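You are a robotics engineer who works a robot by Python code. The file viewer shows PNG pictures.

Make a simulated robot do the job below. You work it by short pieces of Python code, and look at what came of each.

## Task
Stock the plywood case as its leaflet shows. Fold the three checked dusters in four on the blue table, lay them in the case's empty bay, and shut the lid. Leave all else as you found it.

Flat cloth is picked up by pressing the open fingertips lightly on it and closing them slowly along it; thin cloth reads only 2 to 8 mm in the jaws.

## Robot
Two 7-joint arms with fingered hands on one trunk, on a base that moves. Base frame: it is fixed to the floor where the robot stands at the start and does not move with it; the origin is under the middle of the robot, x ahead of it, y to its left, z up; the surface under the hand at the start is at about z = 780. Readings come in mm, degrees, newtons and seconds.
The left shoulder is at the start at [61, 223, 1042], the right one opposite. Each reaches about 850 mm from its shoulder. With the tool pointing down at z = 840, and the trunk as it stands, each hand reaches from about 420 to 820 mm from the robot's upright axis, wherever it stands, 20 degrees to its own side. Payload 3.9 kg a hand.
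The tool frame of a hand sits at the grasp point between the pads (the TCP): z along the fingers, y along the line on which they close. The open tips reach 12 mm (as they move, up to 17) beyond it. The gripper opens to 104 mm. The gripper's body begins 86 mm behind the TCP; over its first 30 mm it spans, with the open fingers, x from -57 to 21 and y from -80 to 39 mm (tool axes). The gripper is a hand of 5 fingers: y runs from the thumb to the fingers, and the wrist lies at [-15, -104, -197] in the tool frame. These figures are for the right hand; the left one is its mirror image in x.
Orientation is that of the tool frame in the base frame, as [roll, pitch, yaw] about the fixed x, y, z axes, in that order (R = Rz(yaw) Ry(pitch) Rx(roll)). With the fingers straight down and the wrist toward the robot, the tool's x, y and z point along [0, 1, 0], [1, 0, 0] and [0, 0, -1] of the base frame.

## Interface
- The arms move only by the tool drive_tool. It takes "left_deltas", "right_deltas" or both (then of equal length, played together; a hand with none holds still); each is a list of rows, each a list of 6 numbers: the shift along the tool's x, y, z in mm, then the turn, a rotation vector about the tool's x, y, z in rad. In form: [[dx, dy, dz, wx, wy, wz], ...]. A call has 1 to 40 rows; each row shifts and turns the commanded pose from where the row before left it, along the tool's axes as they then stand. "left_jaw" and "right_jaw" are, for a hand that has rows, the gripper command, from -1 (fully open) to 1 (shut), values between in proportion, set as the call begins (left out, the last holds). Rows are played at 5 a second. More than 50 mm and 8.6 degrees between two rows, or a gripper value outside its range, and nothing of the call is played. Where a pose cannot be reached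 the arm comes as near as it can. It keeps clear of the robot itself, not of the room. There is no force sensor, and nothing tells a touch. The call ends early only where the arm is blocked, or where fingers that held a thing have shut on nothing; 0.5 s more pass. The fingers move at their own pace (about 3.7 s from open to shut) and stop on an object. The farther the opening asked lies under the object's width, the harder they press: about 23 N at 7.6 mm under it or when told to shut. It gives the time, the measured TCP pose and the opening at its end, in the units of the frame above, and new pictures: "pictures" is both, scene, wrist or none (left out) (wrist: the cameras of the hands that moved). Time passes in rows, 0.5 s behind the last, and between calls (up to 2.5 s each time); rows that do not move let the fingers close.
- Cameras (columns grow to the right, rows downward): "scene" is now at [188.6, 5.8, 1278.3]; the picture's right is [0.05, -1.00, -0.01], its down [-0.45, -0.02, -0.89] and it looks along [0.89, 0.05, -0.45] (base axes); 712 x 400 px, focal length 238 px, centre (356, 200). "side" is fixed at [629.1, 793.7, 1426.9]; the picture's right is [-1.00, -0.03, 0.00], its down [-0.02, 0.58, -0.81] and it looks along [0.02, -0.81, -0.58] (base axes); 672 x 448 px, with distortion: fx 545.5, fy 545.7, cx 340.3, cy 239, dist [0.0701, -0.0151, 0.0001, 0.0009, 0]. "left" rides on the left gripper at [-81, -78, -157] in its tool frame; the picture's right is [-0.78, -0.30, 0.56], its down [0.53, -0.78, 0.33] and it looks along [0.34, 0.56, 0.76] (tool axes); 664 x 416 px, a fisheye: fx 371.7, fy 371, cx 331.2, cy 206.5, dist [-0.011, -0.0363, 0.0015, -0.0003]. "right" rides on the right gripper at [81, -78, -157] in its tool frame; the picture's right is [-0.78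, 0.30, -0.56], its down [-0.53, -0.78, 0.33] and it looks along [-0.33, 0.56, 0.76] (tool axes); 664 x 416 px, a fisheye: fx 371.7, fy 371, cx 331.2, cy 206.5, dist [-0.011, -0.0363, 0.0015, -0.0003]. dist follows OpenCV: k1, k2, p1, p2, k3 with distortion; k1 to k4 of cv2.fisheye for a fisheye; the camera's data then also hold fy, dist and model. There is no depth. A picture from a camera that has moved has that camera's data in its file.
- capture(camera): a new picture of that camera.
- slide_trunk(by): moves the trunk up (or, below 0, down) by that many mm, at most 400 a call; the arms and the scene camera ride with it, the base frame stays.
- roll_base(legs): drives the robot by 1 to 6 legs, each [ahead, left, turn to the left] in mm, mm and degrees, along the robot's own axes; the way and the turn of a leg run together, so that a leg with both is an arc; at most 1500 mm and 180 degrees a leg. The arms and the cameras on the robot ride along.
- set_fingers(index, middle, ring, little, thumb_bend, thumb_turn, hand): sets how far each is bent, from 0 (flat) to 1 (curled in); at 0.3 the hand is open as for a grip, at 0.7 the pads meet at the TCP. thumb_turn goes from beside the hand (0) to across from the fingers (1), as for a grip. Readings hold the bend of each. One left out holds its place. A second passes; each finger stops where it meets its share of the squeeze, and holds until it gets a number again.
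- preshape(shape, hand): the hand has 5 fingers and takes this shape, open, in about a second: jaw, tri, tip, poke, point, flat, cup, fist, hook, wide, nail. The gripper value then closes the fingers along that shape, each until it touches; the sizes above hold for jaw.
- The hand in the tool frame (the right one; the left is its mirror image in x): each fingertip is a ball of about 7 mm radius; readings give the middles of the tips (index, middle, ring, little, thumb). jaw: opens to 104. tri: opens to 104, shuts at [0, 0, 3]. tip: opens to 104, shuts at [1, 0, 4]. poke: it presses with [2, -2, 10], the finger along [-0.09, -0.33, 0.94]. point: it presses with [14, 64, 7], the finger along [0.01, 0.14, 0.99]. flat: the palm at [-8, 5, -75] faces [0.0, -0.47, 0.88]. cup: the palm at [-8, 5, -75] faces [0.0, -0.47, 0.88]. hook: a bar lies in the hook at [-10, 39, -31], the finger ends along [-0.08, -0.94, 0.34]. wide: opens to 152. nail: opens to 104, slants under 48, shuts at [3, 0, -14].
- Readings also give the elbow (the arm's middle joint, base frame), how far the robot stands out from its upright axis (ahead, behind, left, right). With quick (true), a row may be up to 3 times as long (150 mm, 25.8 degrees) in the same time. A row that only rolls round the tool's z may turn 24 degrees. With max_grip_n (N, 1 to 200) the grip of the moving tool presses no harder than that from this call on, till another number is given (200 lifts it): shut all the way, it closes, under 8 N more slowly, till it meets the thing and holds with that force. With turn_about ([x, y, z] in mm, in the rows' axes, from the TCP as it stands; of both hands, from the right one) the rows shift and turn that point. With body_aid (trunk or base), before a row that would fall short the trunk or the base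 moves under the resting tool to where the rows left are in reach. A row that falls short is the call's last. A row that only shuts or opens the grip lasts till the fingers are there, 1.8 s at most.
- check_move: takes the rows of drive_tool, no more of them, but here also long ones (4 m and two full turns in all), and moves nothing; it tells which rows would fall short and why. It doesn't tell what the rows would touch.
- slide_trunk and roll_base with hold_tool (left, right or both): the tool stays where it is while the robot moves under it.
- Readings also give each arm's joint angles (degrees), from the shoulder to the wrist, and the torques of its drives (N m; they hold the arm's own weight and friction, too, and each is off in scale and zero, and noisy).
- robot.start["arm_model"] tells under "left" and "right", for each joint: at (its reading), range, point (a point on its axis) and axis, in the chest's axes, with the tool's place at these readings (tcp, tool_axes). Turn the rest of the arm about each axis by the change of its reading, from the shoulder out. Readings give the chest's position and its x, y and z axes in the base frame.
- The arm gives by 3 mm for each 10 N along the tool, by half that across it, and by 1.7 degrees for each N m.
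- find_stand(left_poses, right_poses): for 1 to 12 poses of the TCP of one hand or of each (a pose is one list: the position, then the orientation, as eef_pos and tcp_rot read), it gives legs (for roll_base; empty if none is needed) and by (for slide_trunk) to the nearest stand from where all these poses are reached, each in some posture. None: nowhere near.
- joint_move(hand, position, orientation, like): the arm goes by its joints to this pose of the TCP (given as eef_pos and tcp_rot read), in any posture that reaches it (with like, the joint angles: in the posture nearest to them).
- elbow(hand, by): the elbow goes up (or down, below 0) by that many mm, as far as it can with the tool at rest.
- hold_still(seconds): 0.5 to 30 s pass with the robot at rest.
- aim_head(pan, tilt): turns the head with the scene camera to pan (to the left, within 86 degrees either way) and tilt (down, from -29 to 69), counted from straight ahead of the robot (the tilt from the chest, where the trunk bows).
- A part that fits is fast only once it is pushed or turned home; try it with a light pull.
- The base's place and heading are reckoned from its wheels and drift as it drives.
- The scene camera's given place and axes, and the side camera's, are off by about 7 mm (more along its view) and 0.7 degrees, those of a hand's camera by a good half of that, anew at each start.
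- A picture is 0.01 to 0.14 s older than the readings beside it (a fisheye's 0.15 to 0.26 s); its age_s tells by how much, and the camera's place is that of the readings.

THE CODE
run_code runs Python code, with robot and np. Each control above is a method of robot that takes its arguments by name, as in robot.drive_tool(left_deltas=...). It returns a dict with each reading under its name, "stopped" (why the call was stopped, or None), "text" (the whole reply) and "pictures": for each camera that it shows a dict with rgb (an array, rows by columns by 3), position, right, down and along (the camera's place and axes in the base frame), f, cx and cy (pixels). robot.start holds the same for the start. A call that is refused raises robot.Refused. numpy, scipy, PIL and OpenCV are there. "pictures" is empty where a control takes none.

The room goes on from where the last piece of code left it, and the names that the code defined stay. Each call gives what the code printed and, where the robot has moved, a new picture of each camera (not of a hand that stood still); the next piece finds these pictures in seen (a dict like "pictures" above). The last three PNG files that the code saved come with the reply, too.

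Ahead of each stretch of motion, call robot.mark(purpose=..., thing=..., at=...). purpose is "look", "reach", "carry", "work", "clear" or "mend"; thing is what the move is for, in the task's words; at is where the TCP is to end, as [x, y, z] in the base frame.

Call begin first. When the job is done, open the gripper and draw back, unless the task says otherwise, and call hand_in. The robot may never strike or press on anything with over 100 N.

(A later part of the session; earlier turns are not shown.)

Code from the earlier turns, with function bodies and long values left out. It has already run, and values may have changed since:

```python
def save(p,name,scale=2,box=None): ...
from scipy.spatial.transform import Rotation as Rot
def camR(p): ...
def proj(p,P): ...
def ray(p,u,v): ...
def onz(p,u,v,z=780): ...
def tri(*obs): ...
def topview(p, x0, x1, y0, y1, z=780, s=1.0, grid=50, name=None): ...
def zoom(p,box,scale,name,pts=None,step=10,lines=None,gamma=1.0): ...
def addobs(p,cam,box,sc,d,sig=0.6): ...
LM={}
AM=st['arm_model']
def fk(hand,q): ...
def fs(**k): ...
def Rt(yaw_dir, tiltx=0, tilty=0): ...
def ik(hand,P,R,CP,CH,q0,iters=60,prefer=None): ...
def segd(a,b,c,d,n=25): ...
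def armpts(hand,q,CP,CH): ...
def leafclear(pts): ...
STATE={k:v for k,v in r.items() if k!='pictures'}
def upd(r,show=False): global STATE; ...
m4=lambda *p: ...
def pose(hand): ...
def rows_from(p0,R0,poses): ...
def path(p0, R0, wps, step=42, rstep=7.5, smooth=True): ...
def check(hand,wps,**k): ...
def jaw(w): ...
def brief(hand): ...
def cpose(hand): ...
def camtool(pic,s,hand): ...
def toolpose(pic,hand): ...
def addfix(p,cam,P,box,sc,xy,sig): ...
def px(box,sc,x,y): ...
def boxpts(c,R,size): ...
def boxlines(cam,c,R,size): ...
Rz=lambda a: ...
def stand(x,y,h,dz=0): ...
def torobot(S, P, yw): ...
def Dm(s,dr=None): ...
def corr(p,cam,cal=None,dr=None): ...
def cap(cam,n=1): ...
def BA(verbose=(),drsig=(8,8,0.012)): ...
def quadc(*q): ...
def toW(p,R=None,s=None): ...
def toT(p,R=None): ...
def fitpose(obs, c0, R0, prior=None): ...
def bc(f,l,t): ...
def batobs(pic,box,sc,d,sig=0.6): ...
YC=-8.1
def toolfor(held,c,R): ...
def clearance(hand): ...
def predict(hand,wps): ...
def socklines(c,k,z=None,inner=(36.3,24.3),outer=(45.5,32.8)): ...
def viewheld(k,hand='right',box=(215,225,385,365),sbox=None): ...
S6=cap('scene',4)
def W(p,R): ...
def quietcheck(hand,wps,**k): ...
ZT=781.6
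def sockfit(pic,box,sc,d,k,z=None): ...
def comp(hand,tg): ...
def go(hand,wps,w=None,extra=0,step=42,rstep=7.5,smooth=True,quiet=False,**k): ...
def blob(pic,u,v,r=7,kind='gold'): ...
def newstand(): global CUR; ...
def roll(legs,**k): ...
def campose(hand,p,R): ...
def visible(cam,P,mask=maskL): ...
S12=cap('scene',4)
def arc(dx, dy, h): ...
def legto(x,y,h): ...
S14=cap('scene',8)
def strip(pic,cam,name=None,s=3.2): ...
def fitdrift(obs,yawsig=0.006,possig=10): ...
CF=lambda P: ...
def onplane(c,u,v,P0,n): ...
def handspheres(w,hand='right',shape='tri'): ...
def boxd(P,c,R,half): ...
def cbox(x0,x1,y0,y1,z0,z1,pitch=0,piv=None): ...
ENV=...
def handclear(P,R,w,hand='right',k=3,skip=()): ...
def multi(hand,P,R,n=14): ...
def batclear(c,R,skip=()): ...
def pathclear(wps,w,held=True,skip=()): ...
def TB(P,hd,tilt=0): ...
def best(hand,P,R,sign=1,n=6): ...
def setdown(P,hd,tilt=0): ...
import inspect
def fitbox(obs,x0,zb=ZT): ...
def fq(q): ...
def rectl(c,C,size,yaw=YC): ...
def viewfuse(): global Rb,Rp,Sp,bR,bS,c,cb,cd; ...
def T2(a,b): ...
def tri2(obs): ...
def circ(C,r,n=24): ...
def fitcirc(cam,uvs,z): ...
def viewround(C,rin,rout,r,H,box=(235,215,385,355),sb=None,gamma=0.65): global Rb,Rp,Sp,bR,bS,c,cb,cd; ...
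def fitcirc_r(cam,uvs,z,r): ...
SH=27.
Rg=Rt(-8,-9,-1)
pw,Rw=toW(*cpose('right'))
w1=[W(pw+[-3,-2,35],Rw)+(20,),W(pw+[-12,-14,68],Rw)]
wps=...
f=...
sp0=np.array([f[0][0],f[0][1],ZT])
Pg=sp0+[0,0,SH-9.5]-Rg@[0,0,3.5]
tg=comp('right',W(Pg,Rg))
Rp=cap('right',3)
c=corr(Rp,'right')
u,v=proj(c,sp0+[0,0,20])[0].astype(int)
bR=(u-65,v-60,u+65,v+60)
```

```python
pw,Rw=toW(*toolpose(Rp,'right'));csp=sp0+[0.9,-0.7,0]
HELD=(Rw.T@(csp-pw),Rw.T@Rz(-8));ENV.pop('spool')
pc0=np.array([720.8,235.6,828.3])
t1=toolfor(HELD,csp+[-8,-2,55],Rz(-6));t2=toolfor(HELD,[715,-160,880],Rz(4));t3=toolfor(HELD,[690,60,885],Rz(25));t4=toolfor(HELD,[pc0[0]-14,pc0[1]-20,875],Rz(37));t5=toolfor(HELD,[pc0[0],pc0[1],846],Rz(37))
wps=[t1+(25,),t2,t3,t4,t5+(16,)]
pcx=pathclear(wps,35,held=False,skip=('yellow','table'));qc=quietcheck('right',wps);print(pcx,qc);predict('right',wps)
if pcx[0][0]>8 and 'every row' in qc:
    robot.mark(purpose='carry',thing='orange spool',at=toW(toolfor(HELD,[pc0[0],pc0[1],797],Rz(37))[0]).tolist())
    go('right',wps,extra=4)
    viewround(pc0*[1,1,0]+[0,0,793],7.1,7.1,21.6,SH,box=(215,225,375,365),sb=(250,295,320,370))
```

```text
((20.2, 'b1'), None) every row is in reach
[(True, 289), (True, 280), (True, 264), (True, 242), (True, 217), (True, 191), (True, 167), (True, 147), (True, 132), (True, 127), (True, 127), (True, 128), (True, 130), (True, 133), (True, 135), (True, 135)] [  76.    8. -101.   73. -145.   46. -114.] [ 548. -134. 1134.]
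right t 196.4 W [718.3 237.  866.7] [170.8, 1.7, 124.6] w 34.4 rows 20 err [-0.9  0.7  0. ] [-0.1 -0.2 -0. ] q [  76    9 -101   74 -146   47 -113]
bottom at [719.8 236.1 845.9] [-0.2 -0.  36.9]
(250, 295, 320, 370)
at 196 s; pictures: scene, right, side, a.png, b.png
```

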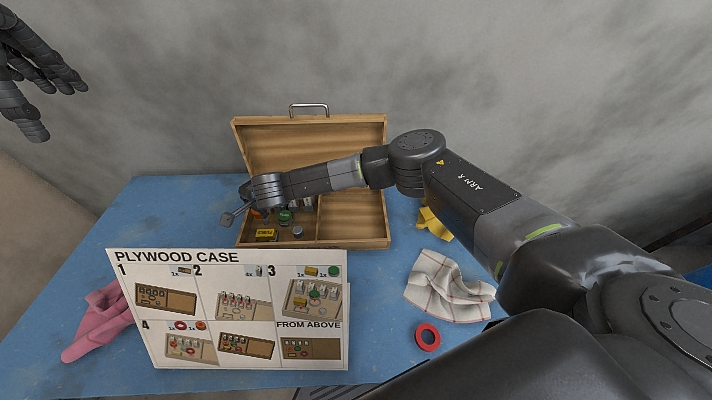

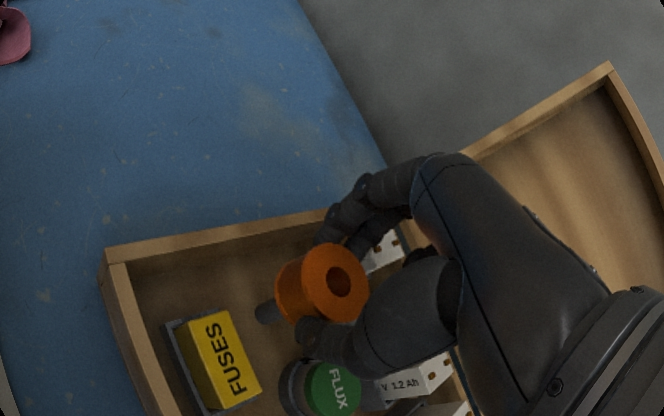

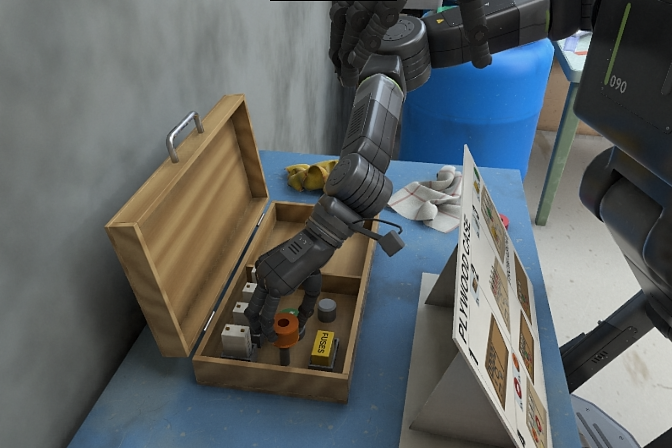

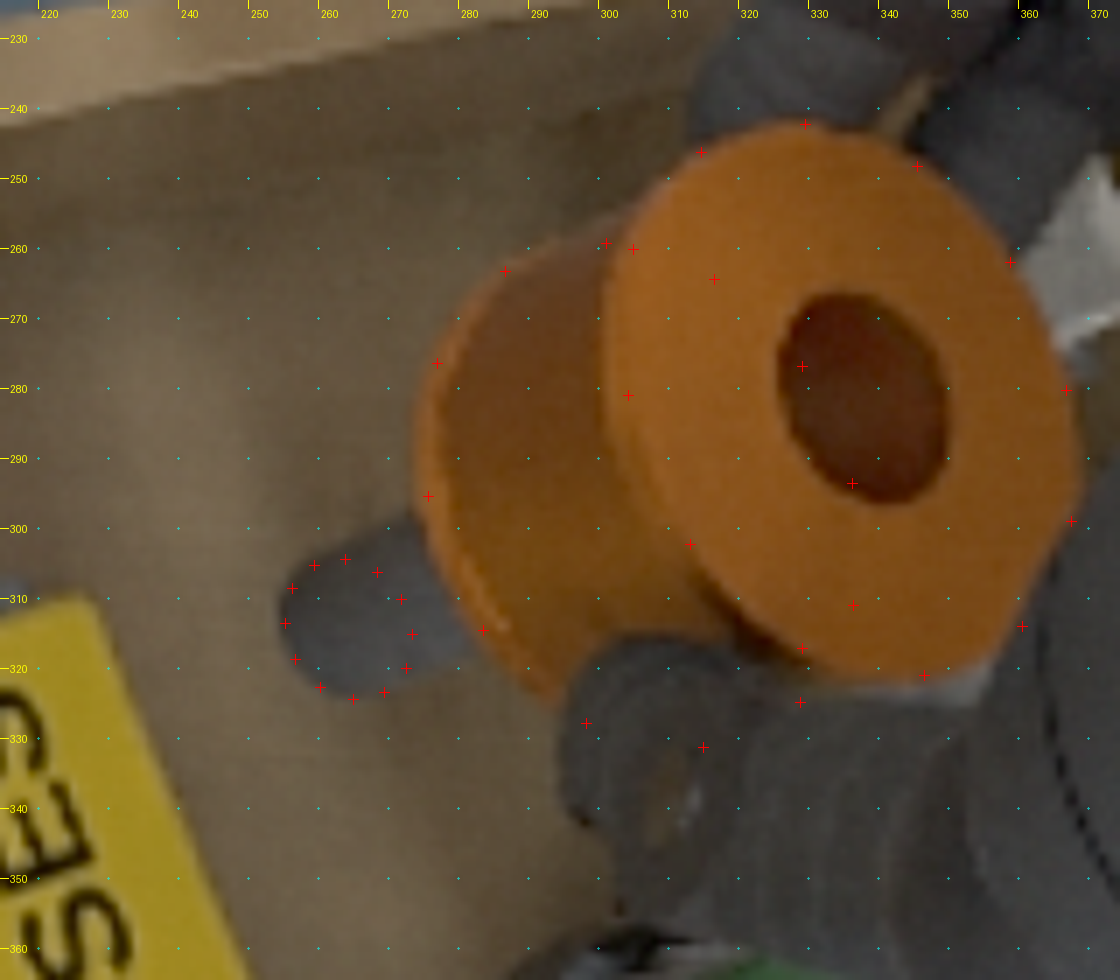

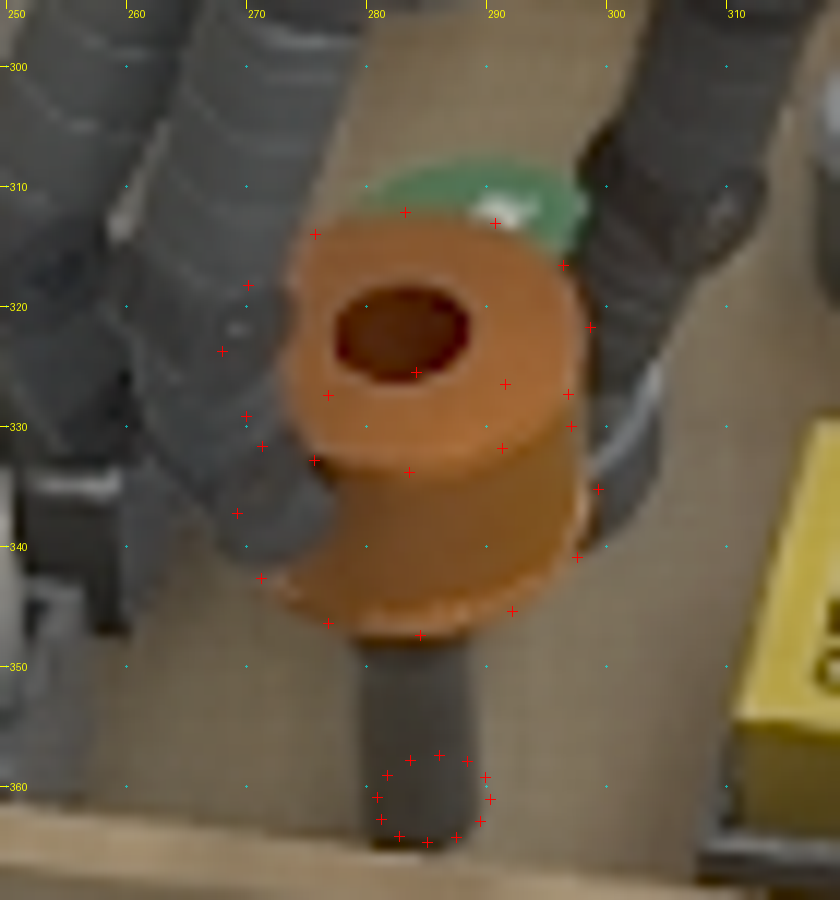

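```python
pc,Rc=cpose('right')
go('right',[(pc+[1.3,-0.5,-11],Rc,11),(pc+[1.3,-0.5,-27],Rc,5.5)],extra=2,smooth=False)
viewround(pc0*[1,1,0]+[0,0,793],7.1,7.1,21.6,SH,box=(215,225,375,365),sb=(250,295,320,370))
```

```text
right t 197.6 W [719.4 236.3 840.1] [170.8, 1.7, 124.6] w 34.4 rows 6 err [-1.2  0.4  0.4] [-0.1 -0.2 -0. ] q [  73    8 -102   71 -148   44 -112]
bottom at [720.8 235.4 819.3] [-0.2 -0.  37. ]
(250, 295, 320, 370)
at 198 s; pictures: scene, right, side, a.png, b.png
```

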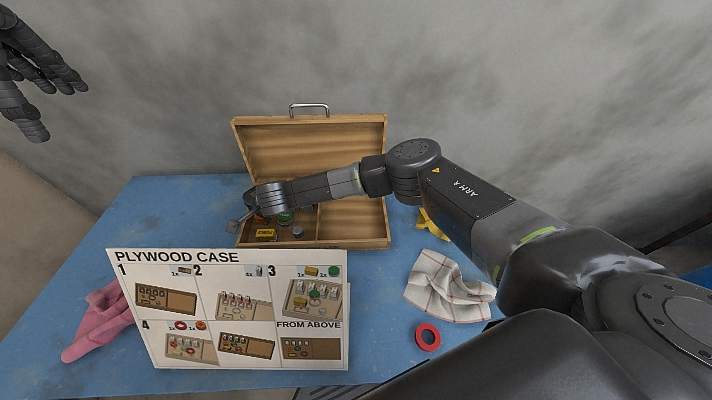

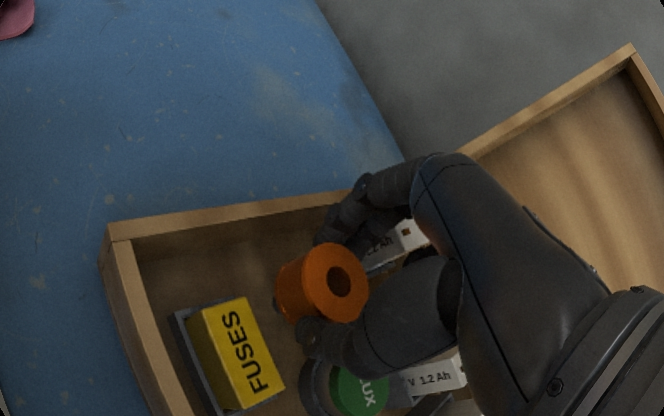

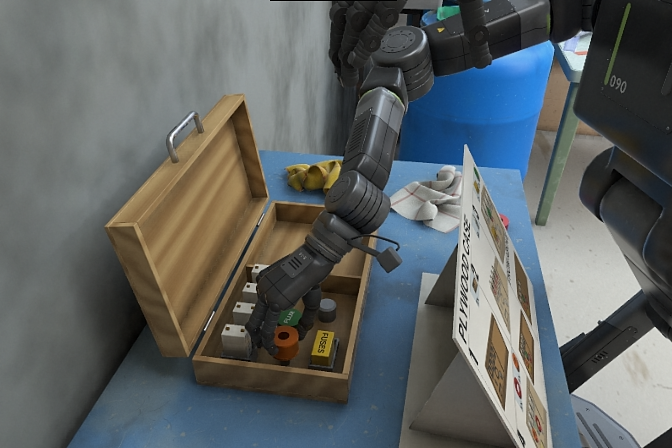

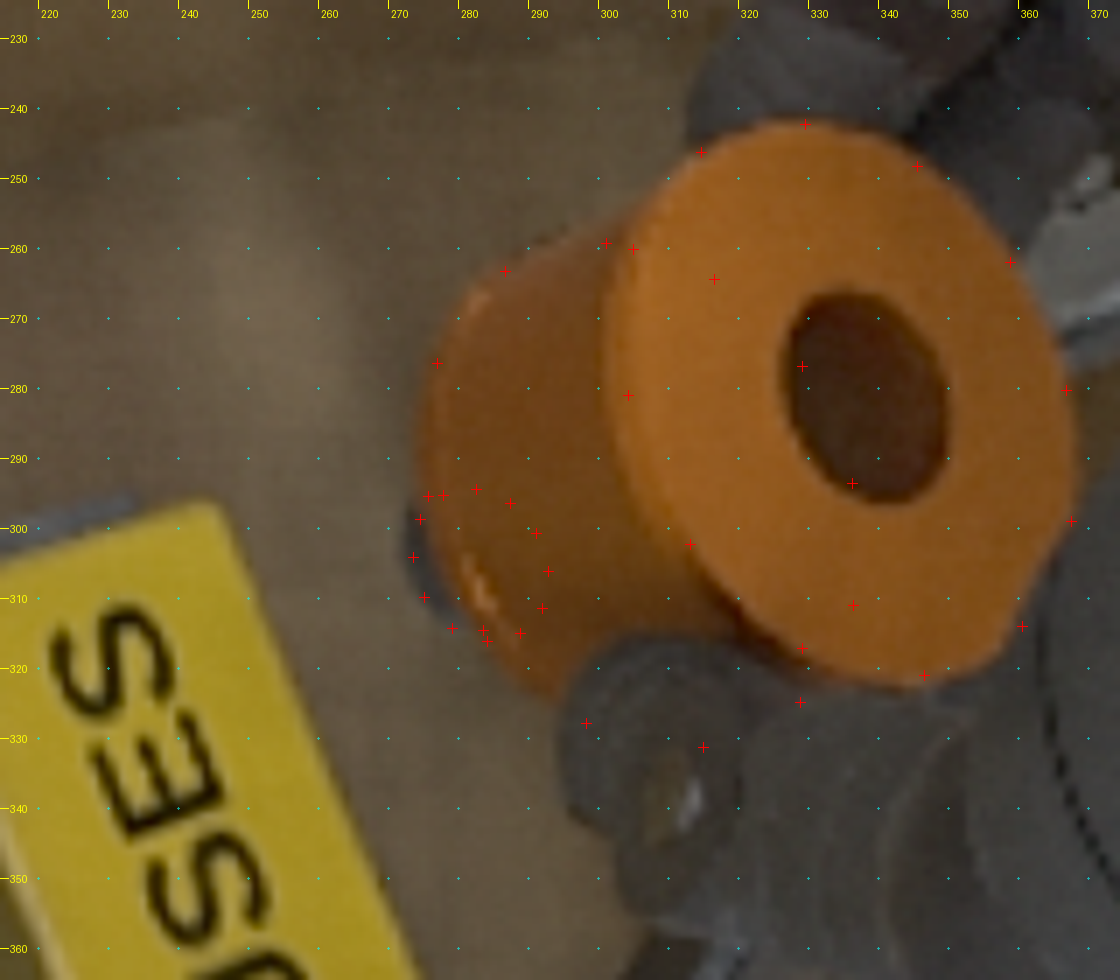

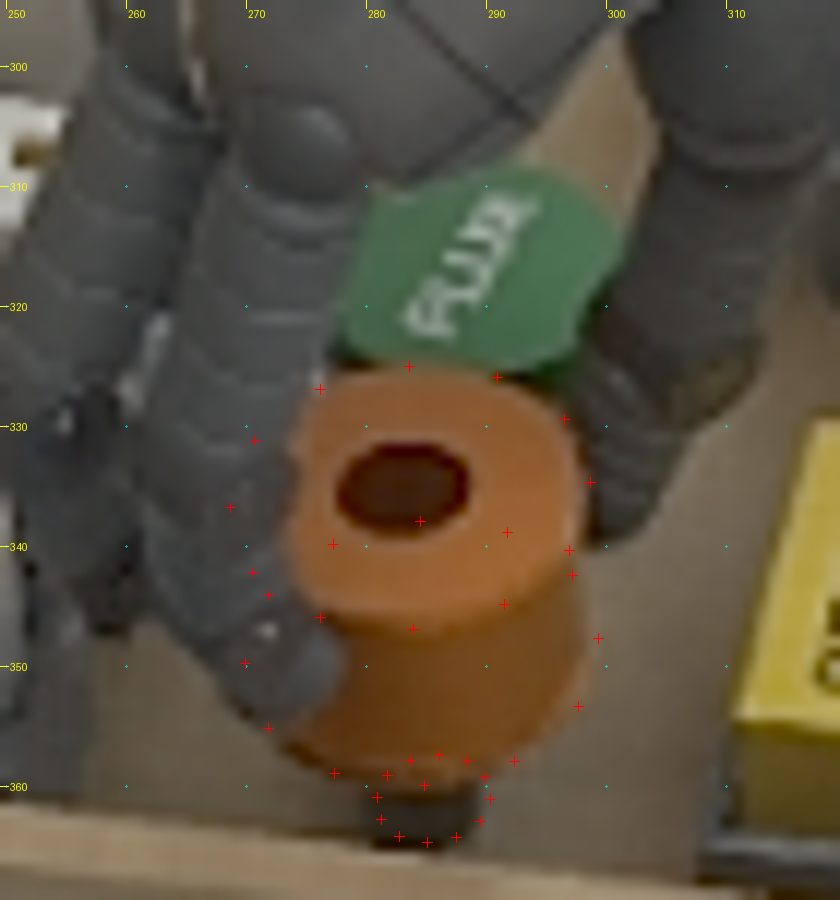

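```python
pc,Rc=cpose('right');pw,Rw=toW(pc,Rc)
print(handclear(toW(pose('right')[0])-[0,0,23],Rw,47,skip=('pin','floor')))
go('right',[(pc+[0,0,-23],Rc,8)],extra=0)
robot.mark(purpose='clear',thing='orange spool',at=(pw+[-8,-8,35]).tolist())
go('right',[cpose('right')],w=47,extra=2)
Rp=cap('right',3);zoom(Rp,(200,190,440,400),4.5,'a.png',gamma=0.7)
```

```text
[('left', 1.9), ('fuse', 3.2), ('b1', 5.9)]
right t 198.6 W [719.5 236.6 817.5] [170.8, 1.7, 124.5] w 34.4 rows 3 err [-1.   0.7  0.8] [-0.1 -0.3  0.1] q [  71    7 -102   68 -150   42 -112]
right t 200.3 W [719.5 235.9 816.5] [170.8, 1.7, 124.6] w 46.8 rows 3 err [-1.1 -0.  -0.2] [-0.1 -0.2 -0. ] q [  71    7 -102   68 -150   42 -112]
at 200 s; pictures: scene, right, side, a.png
```

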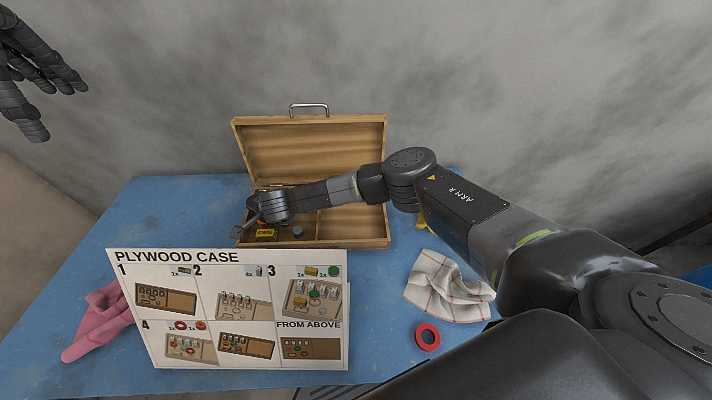

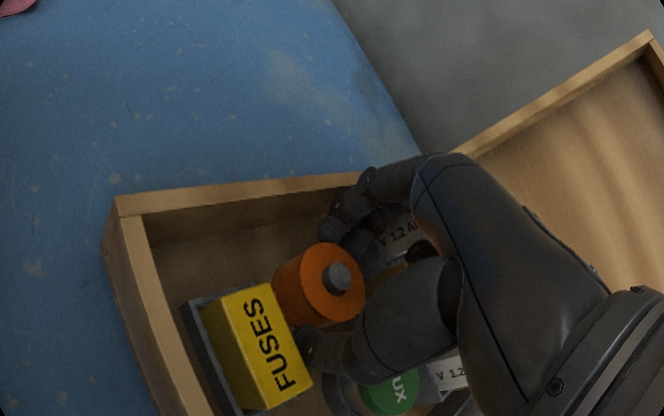

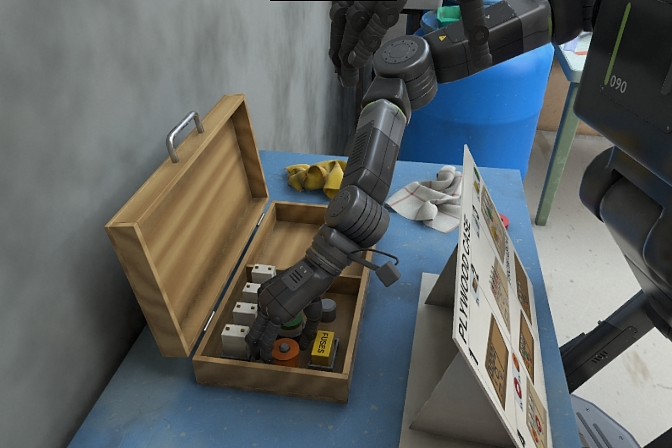

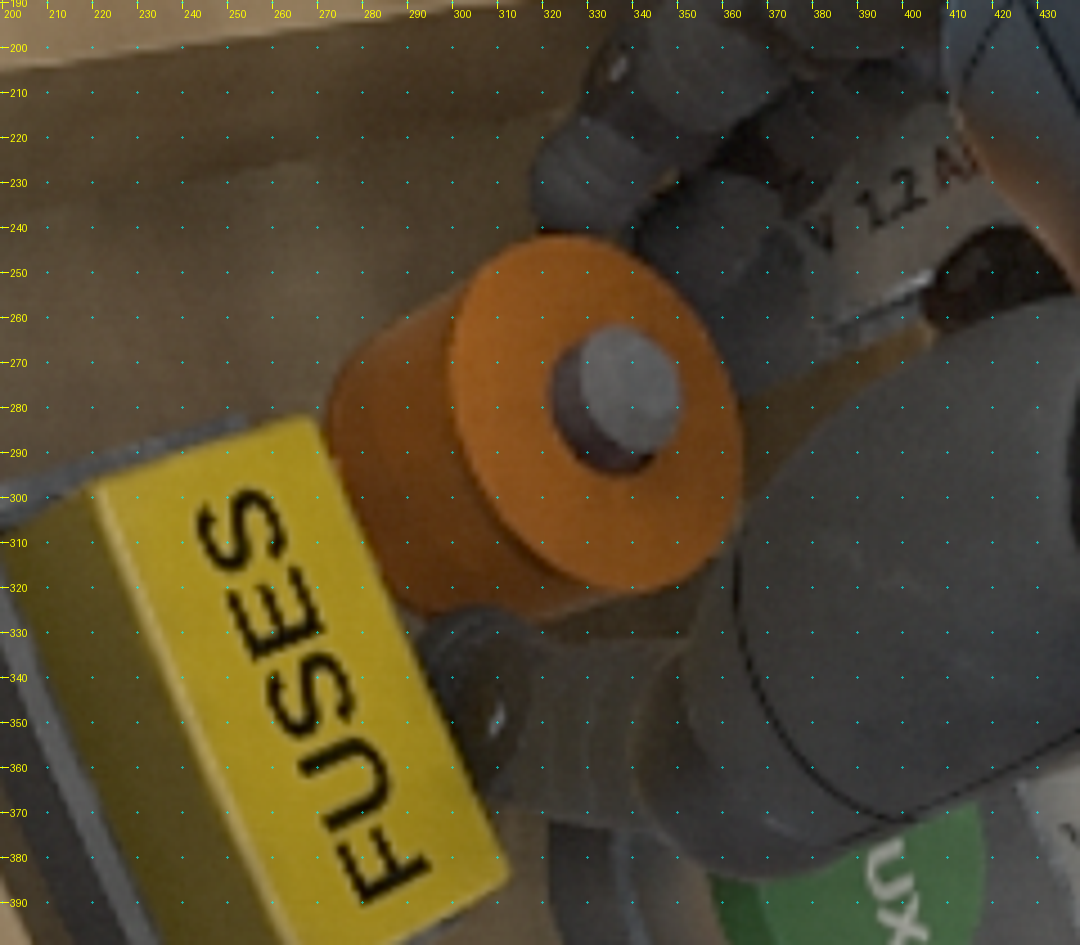

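```python
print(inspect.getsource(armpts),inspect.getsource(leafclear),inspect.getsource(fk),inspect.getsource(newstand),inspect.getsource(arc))
print({k:robot.start[k] for k in('chest position','chest axes')})
print({k:v for k,v in STATE.items() if not k.startswith('right_') and k!='text'})
ENV['spool2']=(np.array([721,236,806.5]),Rz(YC),np.array([19,19,13.5]))
peg=LM['peg']
res=[]
for yaw in range(-20,91,10):
    R=Rt(yaw);P=np.array([peg[0],peg[1],793+18-6])-R@[0,0,3.5]
    print(yaw,handclear(P,R,62,k=3,skip=('floor','peg')),handclear(P+[0,0,8],R,62,k=1,skip=('floor','peg')))
```

```text
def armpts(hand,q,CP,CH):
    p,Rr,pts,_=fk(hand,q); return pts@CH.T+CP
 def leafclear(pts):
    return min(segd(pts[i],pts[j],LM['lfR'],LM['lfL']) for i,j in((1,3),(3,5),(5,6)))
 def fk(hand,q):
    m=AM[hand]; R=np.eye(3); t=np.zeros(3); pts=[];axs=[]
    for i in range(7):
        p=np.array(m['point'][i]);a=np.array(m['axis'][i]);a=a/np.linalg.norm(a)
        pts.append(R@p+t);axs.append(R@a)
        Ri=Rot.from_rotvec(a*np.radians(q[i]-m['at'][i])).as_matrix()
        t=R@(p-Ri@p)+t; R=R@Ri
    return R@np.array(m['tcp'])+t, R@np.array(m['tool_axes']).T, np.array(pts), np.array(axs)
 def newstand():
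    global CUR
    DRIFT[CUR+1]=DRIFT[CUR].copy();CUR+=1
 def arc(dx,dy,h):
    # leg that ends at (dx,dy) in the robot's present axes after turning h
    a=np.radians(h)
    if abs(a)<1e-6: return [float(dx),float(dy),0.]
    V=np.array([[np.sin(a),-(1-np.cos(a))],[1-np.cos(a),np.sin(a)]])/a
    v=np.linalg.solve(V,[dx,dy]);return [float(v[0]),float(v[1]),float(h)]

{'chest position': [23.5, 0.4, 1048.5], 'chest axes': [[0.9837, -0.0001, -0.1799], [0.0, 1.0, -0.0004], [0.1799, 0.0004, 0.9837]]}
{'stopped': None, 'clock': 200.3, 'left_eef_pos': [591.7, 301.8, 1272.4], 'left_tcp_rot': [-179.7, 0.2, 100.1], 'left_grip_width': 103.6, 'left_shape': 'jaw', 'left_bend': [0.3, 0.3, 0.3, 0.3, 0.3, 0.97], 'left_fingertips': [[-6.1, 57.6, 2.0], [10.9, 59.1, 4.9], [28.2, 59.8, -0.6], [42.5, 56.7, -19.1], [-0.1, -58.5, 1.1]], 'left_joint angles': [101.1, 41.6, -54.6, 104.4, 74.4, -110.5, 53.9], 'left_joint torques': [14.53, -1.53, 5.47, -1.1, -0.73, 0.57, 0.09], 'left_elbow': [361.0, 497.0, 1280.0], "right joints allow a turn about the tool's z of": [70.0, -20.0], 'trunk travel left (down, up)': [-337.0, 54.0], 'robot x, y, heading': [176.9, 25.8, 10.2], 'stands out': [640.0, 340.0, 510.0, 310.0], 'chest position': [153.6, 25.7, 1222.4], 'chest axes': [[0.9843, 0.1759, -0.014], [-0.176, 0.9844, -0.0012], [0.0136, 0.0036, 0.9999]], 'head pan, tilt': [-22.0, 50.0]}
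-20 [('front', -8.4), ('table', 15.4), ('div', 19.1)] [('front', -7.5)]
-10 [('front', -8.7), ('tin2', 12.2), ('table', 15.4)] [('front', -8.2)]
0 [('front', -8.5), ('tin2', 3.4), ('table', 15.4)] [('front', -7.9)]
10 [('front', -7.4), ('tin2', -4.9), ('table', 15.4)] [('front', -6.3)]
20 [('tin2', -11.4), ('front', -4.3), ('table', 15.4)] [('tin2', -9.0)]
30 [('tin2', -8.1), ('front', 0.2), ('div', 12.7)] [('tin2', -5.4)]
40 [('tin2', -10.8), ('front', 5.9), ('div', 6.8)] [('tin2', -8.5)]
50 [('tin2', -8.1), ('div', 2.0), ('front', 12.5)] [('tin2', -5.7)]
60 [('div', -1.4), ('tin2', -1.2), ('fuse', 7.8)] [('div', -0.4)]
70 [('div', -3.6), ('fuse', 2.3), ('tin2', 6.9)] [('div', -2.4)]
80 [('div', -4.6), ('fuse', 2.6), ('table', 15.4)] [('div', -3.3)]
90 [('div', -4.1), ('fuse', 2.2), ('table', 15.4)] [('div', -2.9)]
at 200 s; pictures: none, as the robot has not moved
```

```python
ENV.pop('tin2');CYL={'tin':(721.3,174.4,20.6,823.),'spool':(721,236,21.6,820.)};ENV.pop('spool2')
def handclear2(P,R,w,hand='right',k=3,skip=()):
    S=handspheres(w,hand);C=np.array(P)+S[:,:3]@R.T
    d={n:round(float((boxd(C,*b)-S[:,3]).min()),1) for n,b in ENV.items() if n not in skip}
    for n,(x,y,r,zt) in CYL.items():
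        dr=np.linalg.norm(C[:,:2]-[x,y],axis=1)-r;dz=C[:,2]-zt
        dd=np.where((dr>0)|(dz>0),np.hypot(np.maximum(dr,0),np.maximum(dz,0)),np.maximum(dr,dz));d[n]=round(float((dd-S[:,3]).min()),1)
    return sorted(d.items(),key=lambda a:a[1])[:k]
for drop in(0,6,12):
  res=[]
  for yaw in range(20,81,5):
    for tx in(6,3,0,-3,-6):
        R=Rt(yaw,tx);P=np.array([peg[0],peg[1],793+18+drop-7])-R@[0,0,3.5]
        h=handclear2(P,R,58,k=3,skip=('floor','peg'));res.append((h[0][1],yaw,tx,h))
  res.sort(key=lambda a:-a[0]);print(drop)
  for r_ in res[:5]: print(r_)
def chest(bx,by,bh,low=0.):
    # low 0: trunk as now; 1: start height
    R=Rz(bh);off=np.array([-23,3.5,1222.5])*(1-low)+np.array([23.5,.4,1048.5])*low
    return np.array([bx,by,0])+R@off,R@Rot.from_euler('y',0.8+9.6*low,degrees=True).as_matrix()
def reach(hand,P,R,st,q0s=None):
    cp,ch=chest(*st);lim=np.array(AM[hand]['range']);out=[]
    seeds=q0s or ([[30,38,-23,56,-120,31,-150],[60,50,-90,80,-140,50,-100],[90,30,-120,80,-140,30,-100],[80,60,-110,120,-130,60,-100]] if hand=='right' else LSEED)
    for q0 in seeds:
        q,ok=ik(hand,P,R,cp,ch,q0,50)
        if ok: out.append((round(np.minimum(q-lim[:,0],lim[:,1]-q).min()),round(leafclear(armpts(hand,q,cp,ch))),q.round().astype(int).tolist()))
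    return max(out) if out else None
for st in[(40,-20,10,0),(20,-60,10,0),(0,-100,10,0),(30,-120,15,0),(0,-50,0,0),(0,-50,0,1),(-30,-120,5,1),(-60,-150,0,1),(0,-150,15,0),(60,-150,25,0)]:
    print(st,reach('right',np.array([332,-152,796.]),Rt(0),st),reach('right',np.array([peg[0],peg[1],815.]),Rt(48),st))
print(AM['left']['range'],AM['left']['at'],AM['right']['at'])
```

```text
0
(-0.4, 70, 3, [('div', -0.4), ('fuse', 1.7), ('tin', 3.6)])
(-0.6, 65, 3, [('tin', -0.6), ('div', 0.6), ('fuse', 4.0)])
(-0.7, 70, 6, [('fuse', -0.7), ('div', 1.0), ('tin', 3.3)])
(-0.8, 80, 6, [('fuse', -0.8), ('div', 0.1), ('table', 10.6)])
(-1.0, 75, 3, [('div', -1.0), ('fuse', 1.4), ('tin', 8.0)])
6
(1.4, 70, 6, [('div', 1.4), ('fuse', 2.0), ('tin', 3.6)])
(0.8, 75, 6, [('div', 0.8), ('fuse', 1.8), ('tin', 8.0)])
(0.5, 80, 6, [('div', 0.5), ('fuse', 2.2), ('tin', 12.4)])
(0.2, 70, 3, [('div', 0.2), ('fuse', 3.9), ('tin', 4.1)])
(0.1, 65, 3, [('tin', 0.1), ('div', 1.0), ('fuse', 5.6)])
12
(1.9, 70, 6, [('div', 1.9), ('tin', 4.2), ('fuse', 4.7)])
(1.3, 75, 6, [('div', 1.3), ('fuse', 4.7), ('tin', 8.3)])
(1.0, 65, 3, [('tin', 1.0), ('div', 1.4), ('fuse', 7.6)])
(1.0, 80, 6, [('div', 1.0), ('fuse', 5.0), ('tin', 12.4)])
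(0.7, 35, -6, [('tin', 0.7), ('front', 3.7), ('div', 10.1)])
(40, -20, 10, 0) None None
(20, -60, 10, 0) None None
(0, -100, 10, 0) (3, 281, [77, 27, -129, 126, -161, 87, -49]) None
(30, -120, 15, 0) (5, 281, [75, 23, -132, 129, -159, 94, -39]) None
(0, -50, 0, 0) (2, 281, [86, 23, -139, 125, -162, 75, -48]) None
(0, -50, 0, 1) None None
(-30, -120, 5, 1) (3, 281, [100, 26, -102, 141, -132, 101, -60]) None
(-60, -150, 0, 1) (15, 281, [102, 17, -102, 129, -130, 95, -67]) None
(0, -150, 15, 0) (5, 281, [69, 26, -119, 123, -159, 94, -52]) None
(60, -150, 25, 0) (6, 277, [67, 23, -128, 132, -158, 106, -32]) (5, 96, [72, -4, -100, 24, -98, 33, -167])
[[-66.0, 170.0], [-23.0, 147.0], [-147.0, 147.0], [2.0, 144.0], [-164.0, 164.0], [-115.0, 115.0], [-172.0, 172.0]] [134.21, 50.29, -79.75, 111.6, 91.18, -98.1, 61.25] [127.27, 37.32, -74.33, 112.03, -93.91, 101.78, -106.69]
at 200 s; pictures: none, as the robot has not moved
```

```python
import time;t0=time.time();out=[]
Pp=np.array([peg[0],peg[1],828.])
for bx in(0,40,80,120):
  for by in(-120,-60,0,60,120):
    for bh in(0,15,30):
      st=(bx,by,bh,0)
      b=reach('right',Pp,Rt(37,-5),st,[[76,9,-101,74,-146,47,-113]])
      if not b or b[0]<8: continue
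      a=[(reach('right',np.array([332,-152,796.]),Rt(y,-5),st,[[77,27,-129,126,-161,87,-49],[70,70,-110,125,-140,40,-120]]),y) for y in(-60,-30,0,20,40)]
      a=[x for x in a if x[0]]
      if a: a=max(a);out.append((min(a[0][0],b[0]),st,a,b))
out.sort(key=lambda x:-x[0])
for o in out[:14]: print(o)
print(time.time()-t0)
```

```text
(13, (0, 120, 15, 0), ((13, 216, [67, 59, -123, 130, -150, 102, -16]), -60), (24, 66, [80, 27, -113, 61, -109, 22, -148]))
(11, (40, 120, 0, 0), ((11, 216, [68, 46, -122, 127, -151, 104, -22]), -60), (14, 58, [79, 9, -112, 54, -102, 23, -158]))
(9, (40, 120, 15, 0), ((9, 215, [63, 59, -125, 134, -154, 106, -10]), -60), (36, 81, [78, 32, -109, 74, -128, 27, -132]))
(8, (0, 120, 30, 0), ((8, 210, [61, 73, -127, 136, -154, 101, -4]), -60), (32, 84, [78, 51, -110, 79, -132, 25, -126]))
(7, (0, 60, 30, 0), ((7, 209, [57, 61, -118, 134, -146, 108, 0]), -60), (32, 88, [77, 42, -107, 74, -132, 29, -125]))
(6, (0, 60, 15, 0), ((6, 216, [63, 48, -116, 127, -144, 109, -13]), -60), (25, 67, [78, 18, -110, 54, -110, 25, -147]))
(6, (40, 60, 30, 0), ((6, 191, [63, 54, -131, 138, -143, 109, 14]), -60), (22, 100, [75, 46, -105, 84, -142, 35, -115]))
(6, (80, 120, 0, 0), ((6, 216, [65, 47, -124, 132, -155, 109, -18]), -60), (33, 75, [78, 15, -109, 68, -122, 27, -139]))
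(5, (0, 0, 15, 0), ((5, 265, [69, 41, -127, 131, -159, 105, -27]), -30), (19, 63, [76, 7, -107, 41, -106, 27, -153]))
(5, (0, 0, 30, 0), ((5, 247, [68, 49, -135, 137, -159, 108, -11]), -30), (35, 89, [76, 33, -105, 66, -129, 31, -126]))
(5, (40, -120, 30, 0), ((5, 251, [73, 22, -141, 135, -159, 108, -17]), 0), (33, 97, [74, 15, -101, 53, -131, 38, -123]))
(5, (40, 0, 15, 0), ((5, 259, [67, 36, -132, 134, -159, 110, -19]), -30), (36, 84, [76, 13, -105, 58, -125, 32, -133]))
(5, (40, 120, 30, 0), ((5, 200, [60, 68, -134, 139, -156, 104, 6]), -60), (21, 95, [76, 55, -107, 90, -143, 31, -117]))
(5, (80, -120, 15, 0), ((5, 272, [73, 10, -139, 132, -159, 107, -24]), 0), (17, 87, [73, -6, -101, 40, -126, 36, -133]))
3.9974520206451416
at 200 s; pictures: none, as the robot has not moved
```

```python
pw,Rw=toW(*cpose('right'))
w1=[W(pw+[-1,-1,28],Rw)+(15,),W(pw+[-8,-10,70],Rw)+(30,)]
print(pathclear(w1,47,held=False,skip=('pin',)))
go('right',w1)
robot.mark(purpose='reach',thing='red tape ring',at=[332,-152,796])
wps=[W(np.array([680,100,905.]),Rt(25,-7)),W(np.array([640,-60,905.]),Rt(8,-5)),W(np.array([625,-135,895.]),Rt(2,-5))]
print(pathclear(wps,70,held=False),quietcheck('right',wps))
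go('right',wps,w=72,extra=2)
Rp=cap('right',3);Sp=cap('side',3);Sc=cap('scene',3)
zoom(Sp,(190,240,370,400),5.5,'a.png',gamma=0.8,step=0)
```

```text
((5.9, 'b1'), None)
right t 201.7 W [711.8 226.2 887.1] [170.8, 1.7, 124.5] w 46.8 rows 4 err [-0.8  0.4  0.4] [-0.1 -0.3  0.1] q [  78   12 -101   80 -145   50 -112]
((30.3, 'b1'), None) every row is in reach
right t 205.0 W [ 624.1 -135.3  896. ] [174.9, 0.0, 89.9] w 71.0 rows 11 err [-0.9 -0.3  1. ] [-0.1  0.  -0.3] q [  73   68 -101  130 -158   69  -89]
at 205 s; pictures: scene, right, side, a.png
```

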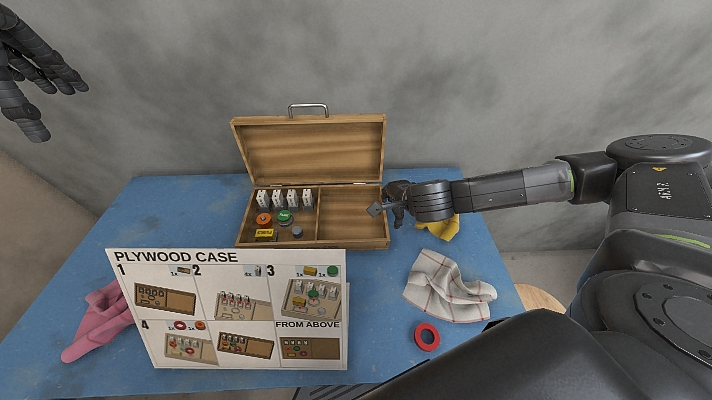

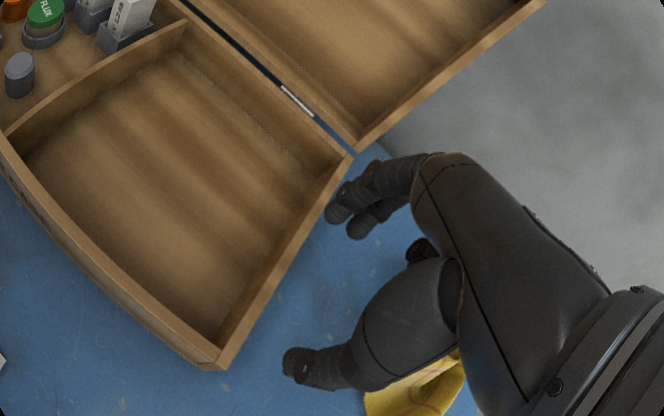

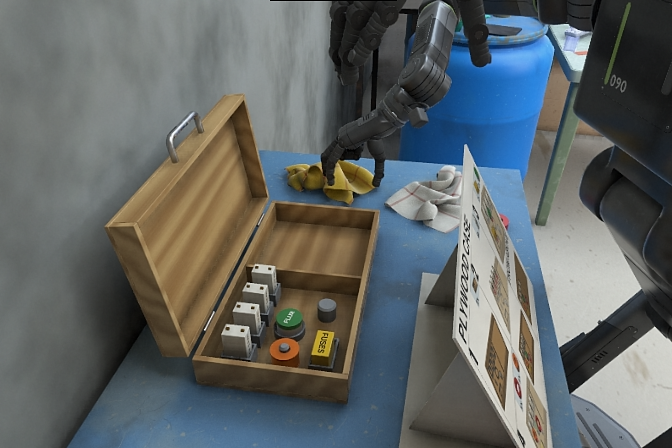

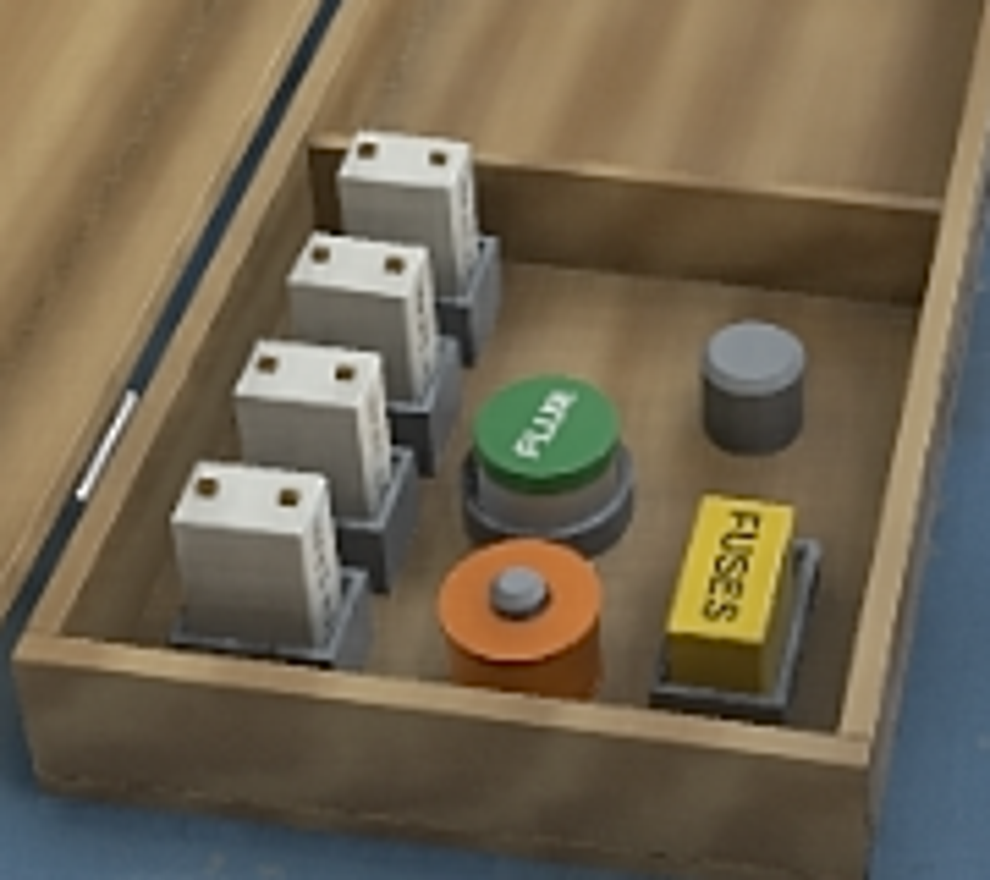

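```python
SCQ=Sc
save(S12,'a.png',1.6);save(S14,'b.png',1.6)
topview(corr(S6,'scene'),-700,700,-1300,100,z=0,s=0.6,grid=100,name='c.png');print(STATE['stands out'])
```

```text
[530.0, 340.0, 510.0, 590.0]
at 205 s; pictures: a.png, b.png, c.png
```

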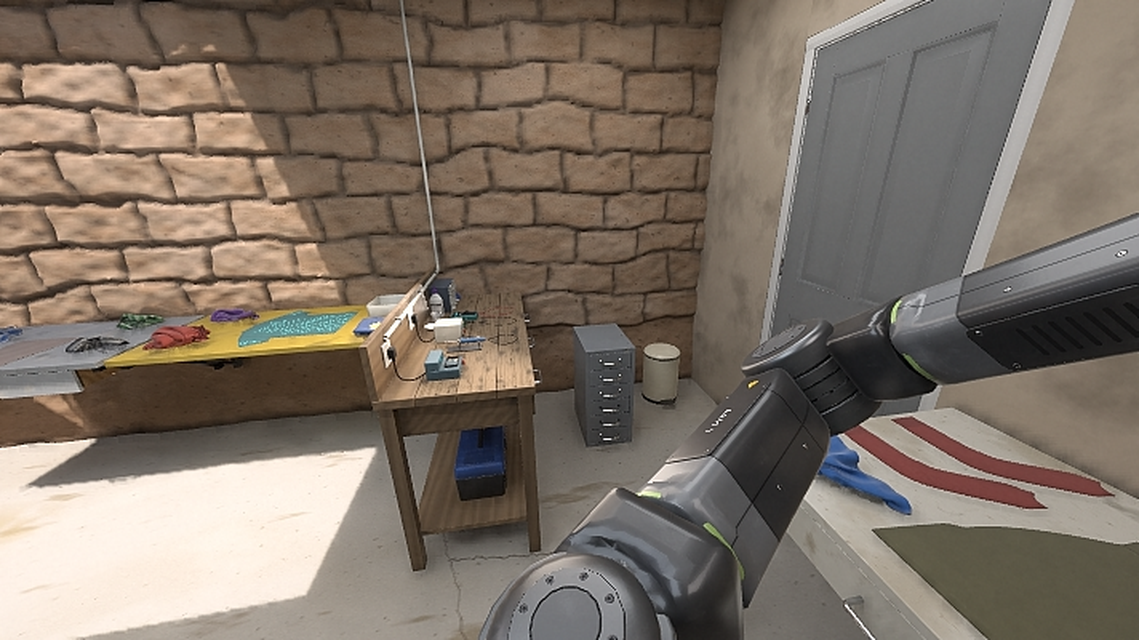

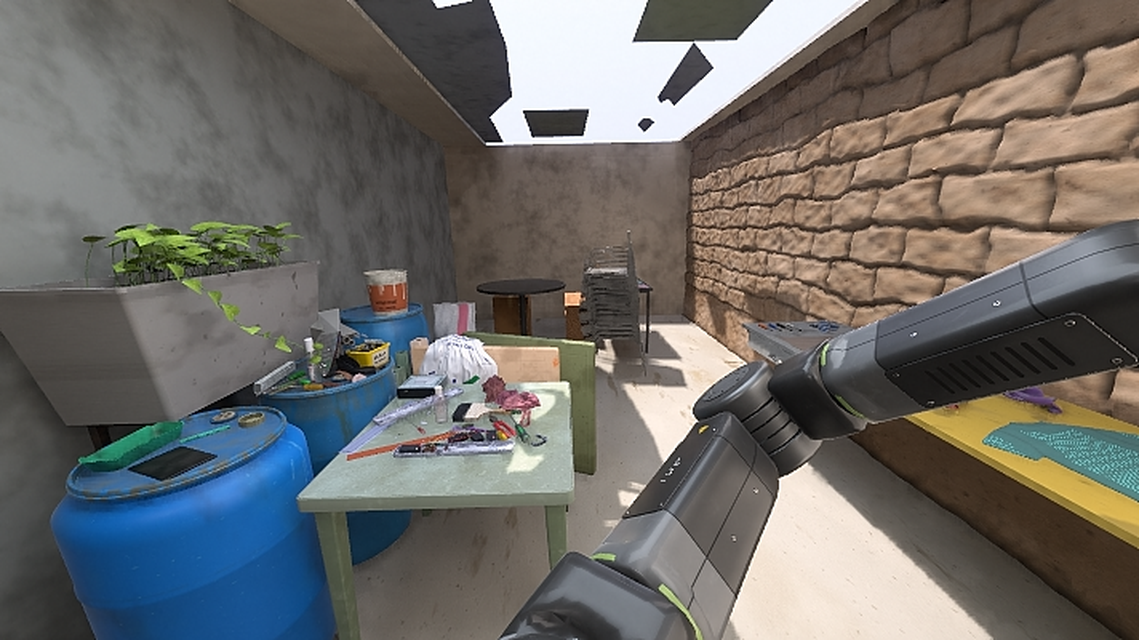

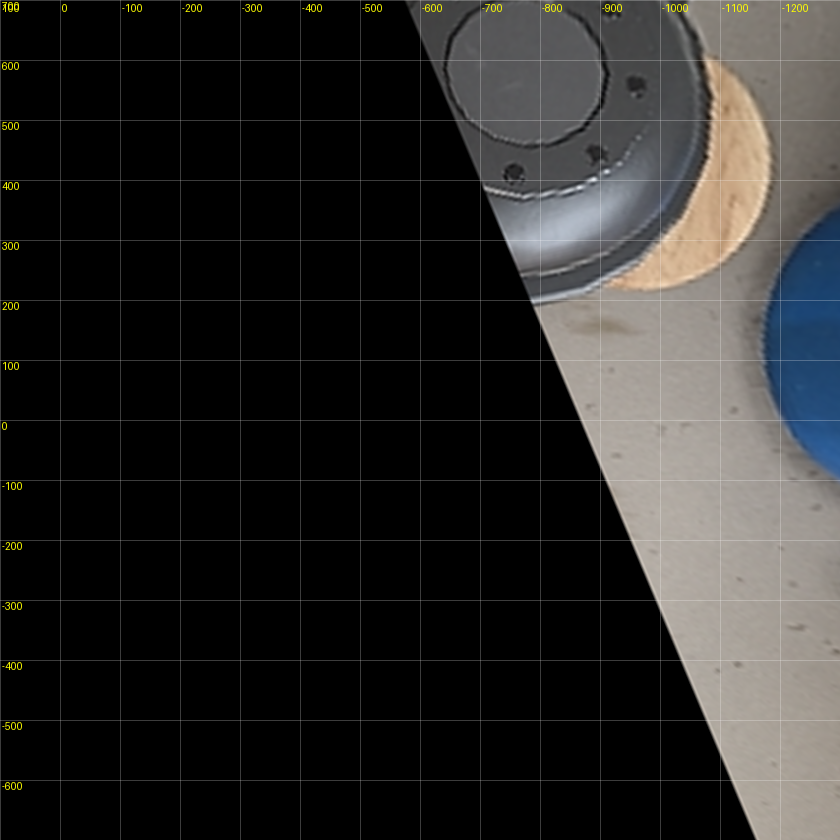

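```python
print(reach('right',np.array([332,-152,796.]),Rt(8,-4),(-125,25,12.6,0)))
r=roll([[-293.,44.,0.]]);upd(robot.hold_still(seconds=0.5))
Rp=cap('right',3);Sp=cap('side',3);Sc=cap('scene',3);c=corr(Rp,'right');cs=corr(Sc,'scene')
print(toW(pose('right')[0]))
K=['FRt','BRt','lidR','lidL','FLt','lfR','lfL','lfB','tFR','peg']
zoom(Sc,(170,70,470,290),3.6,'a.png',pts=proj(cs,np.array([LM[k] for k in K])),step=20)
zoom(Rp,(0,0,664,416),1.8,'b.png',pts=proj(c,np.array([LM[k] for k in K]+[[332.4,-151.8,799]])),step=50)
```

```text
None
base [-123.1, 17.7, 10.3] t 207.6 R [321.9, -177.0, 896.0] L [292.5, 289.6, 1273.2]
[ 326.62370498 -157.92064106  895.6       ]
at 208 s; pictures: scene, right, left, side, a.png, b.png
```

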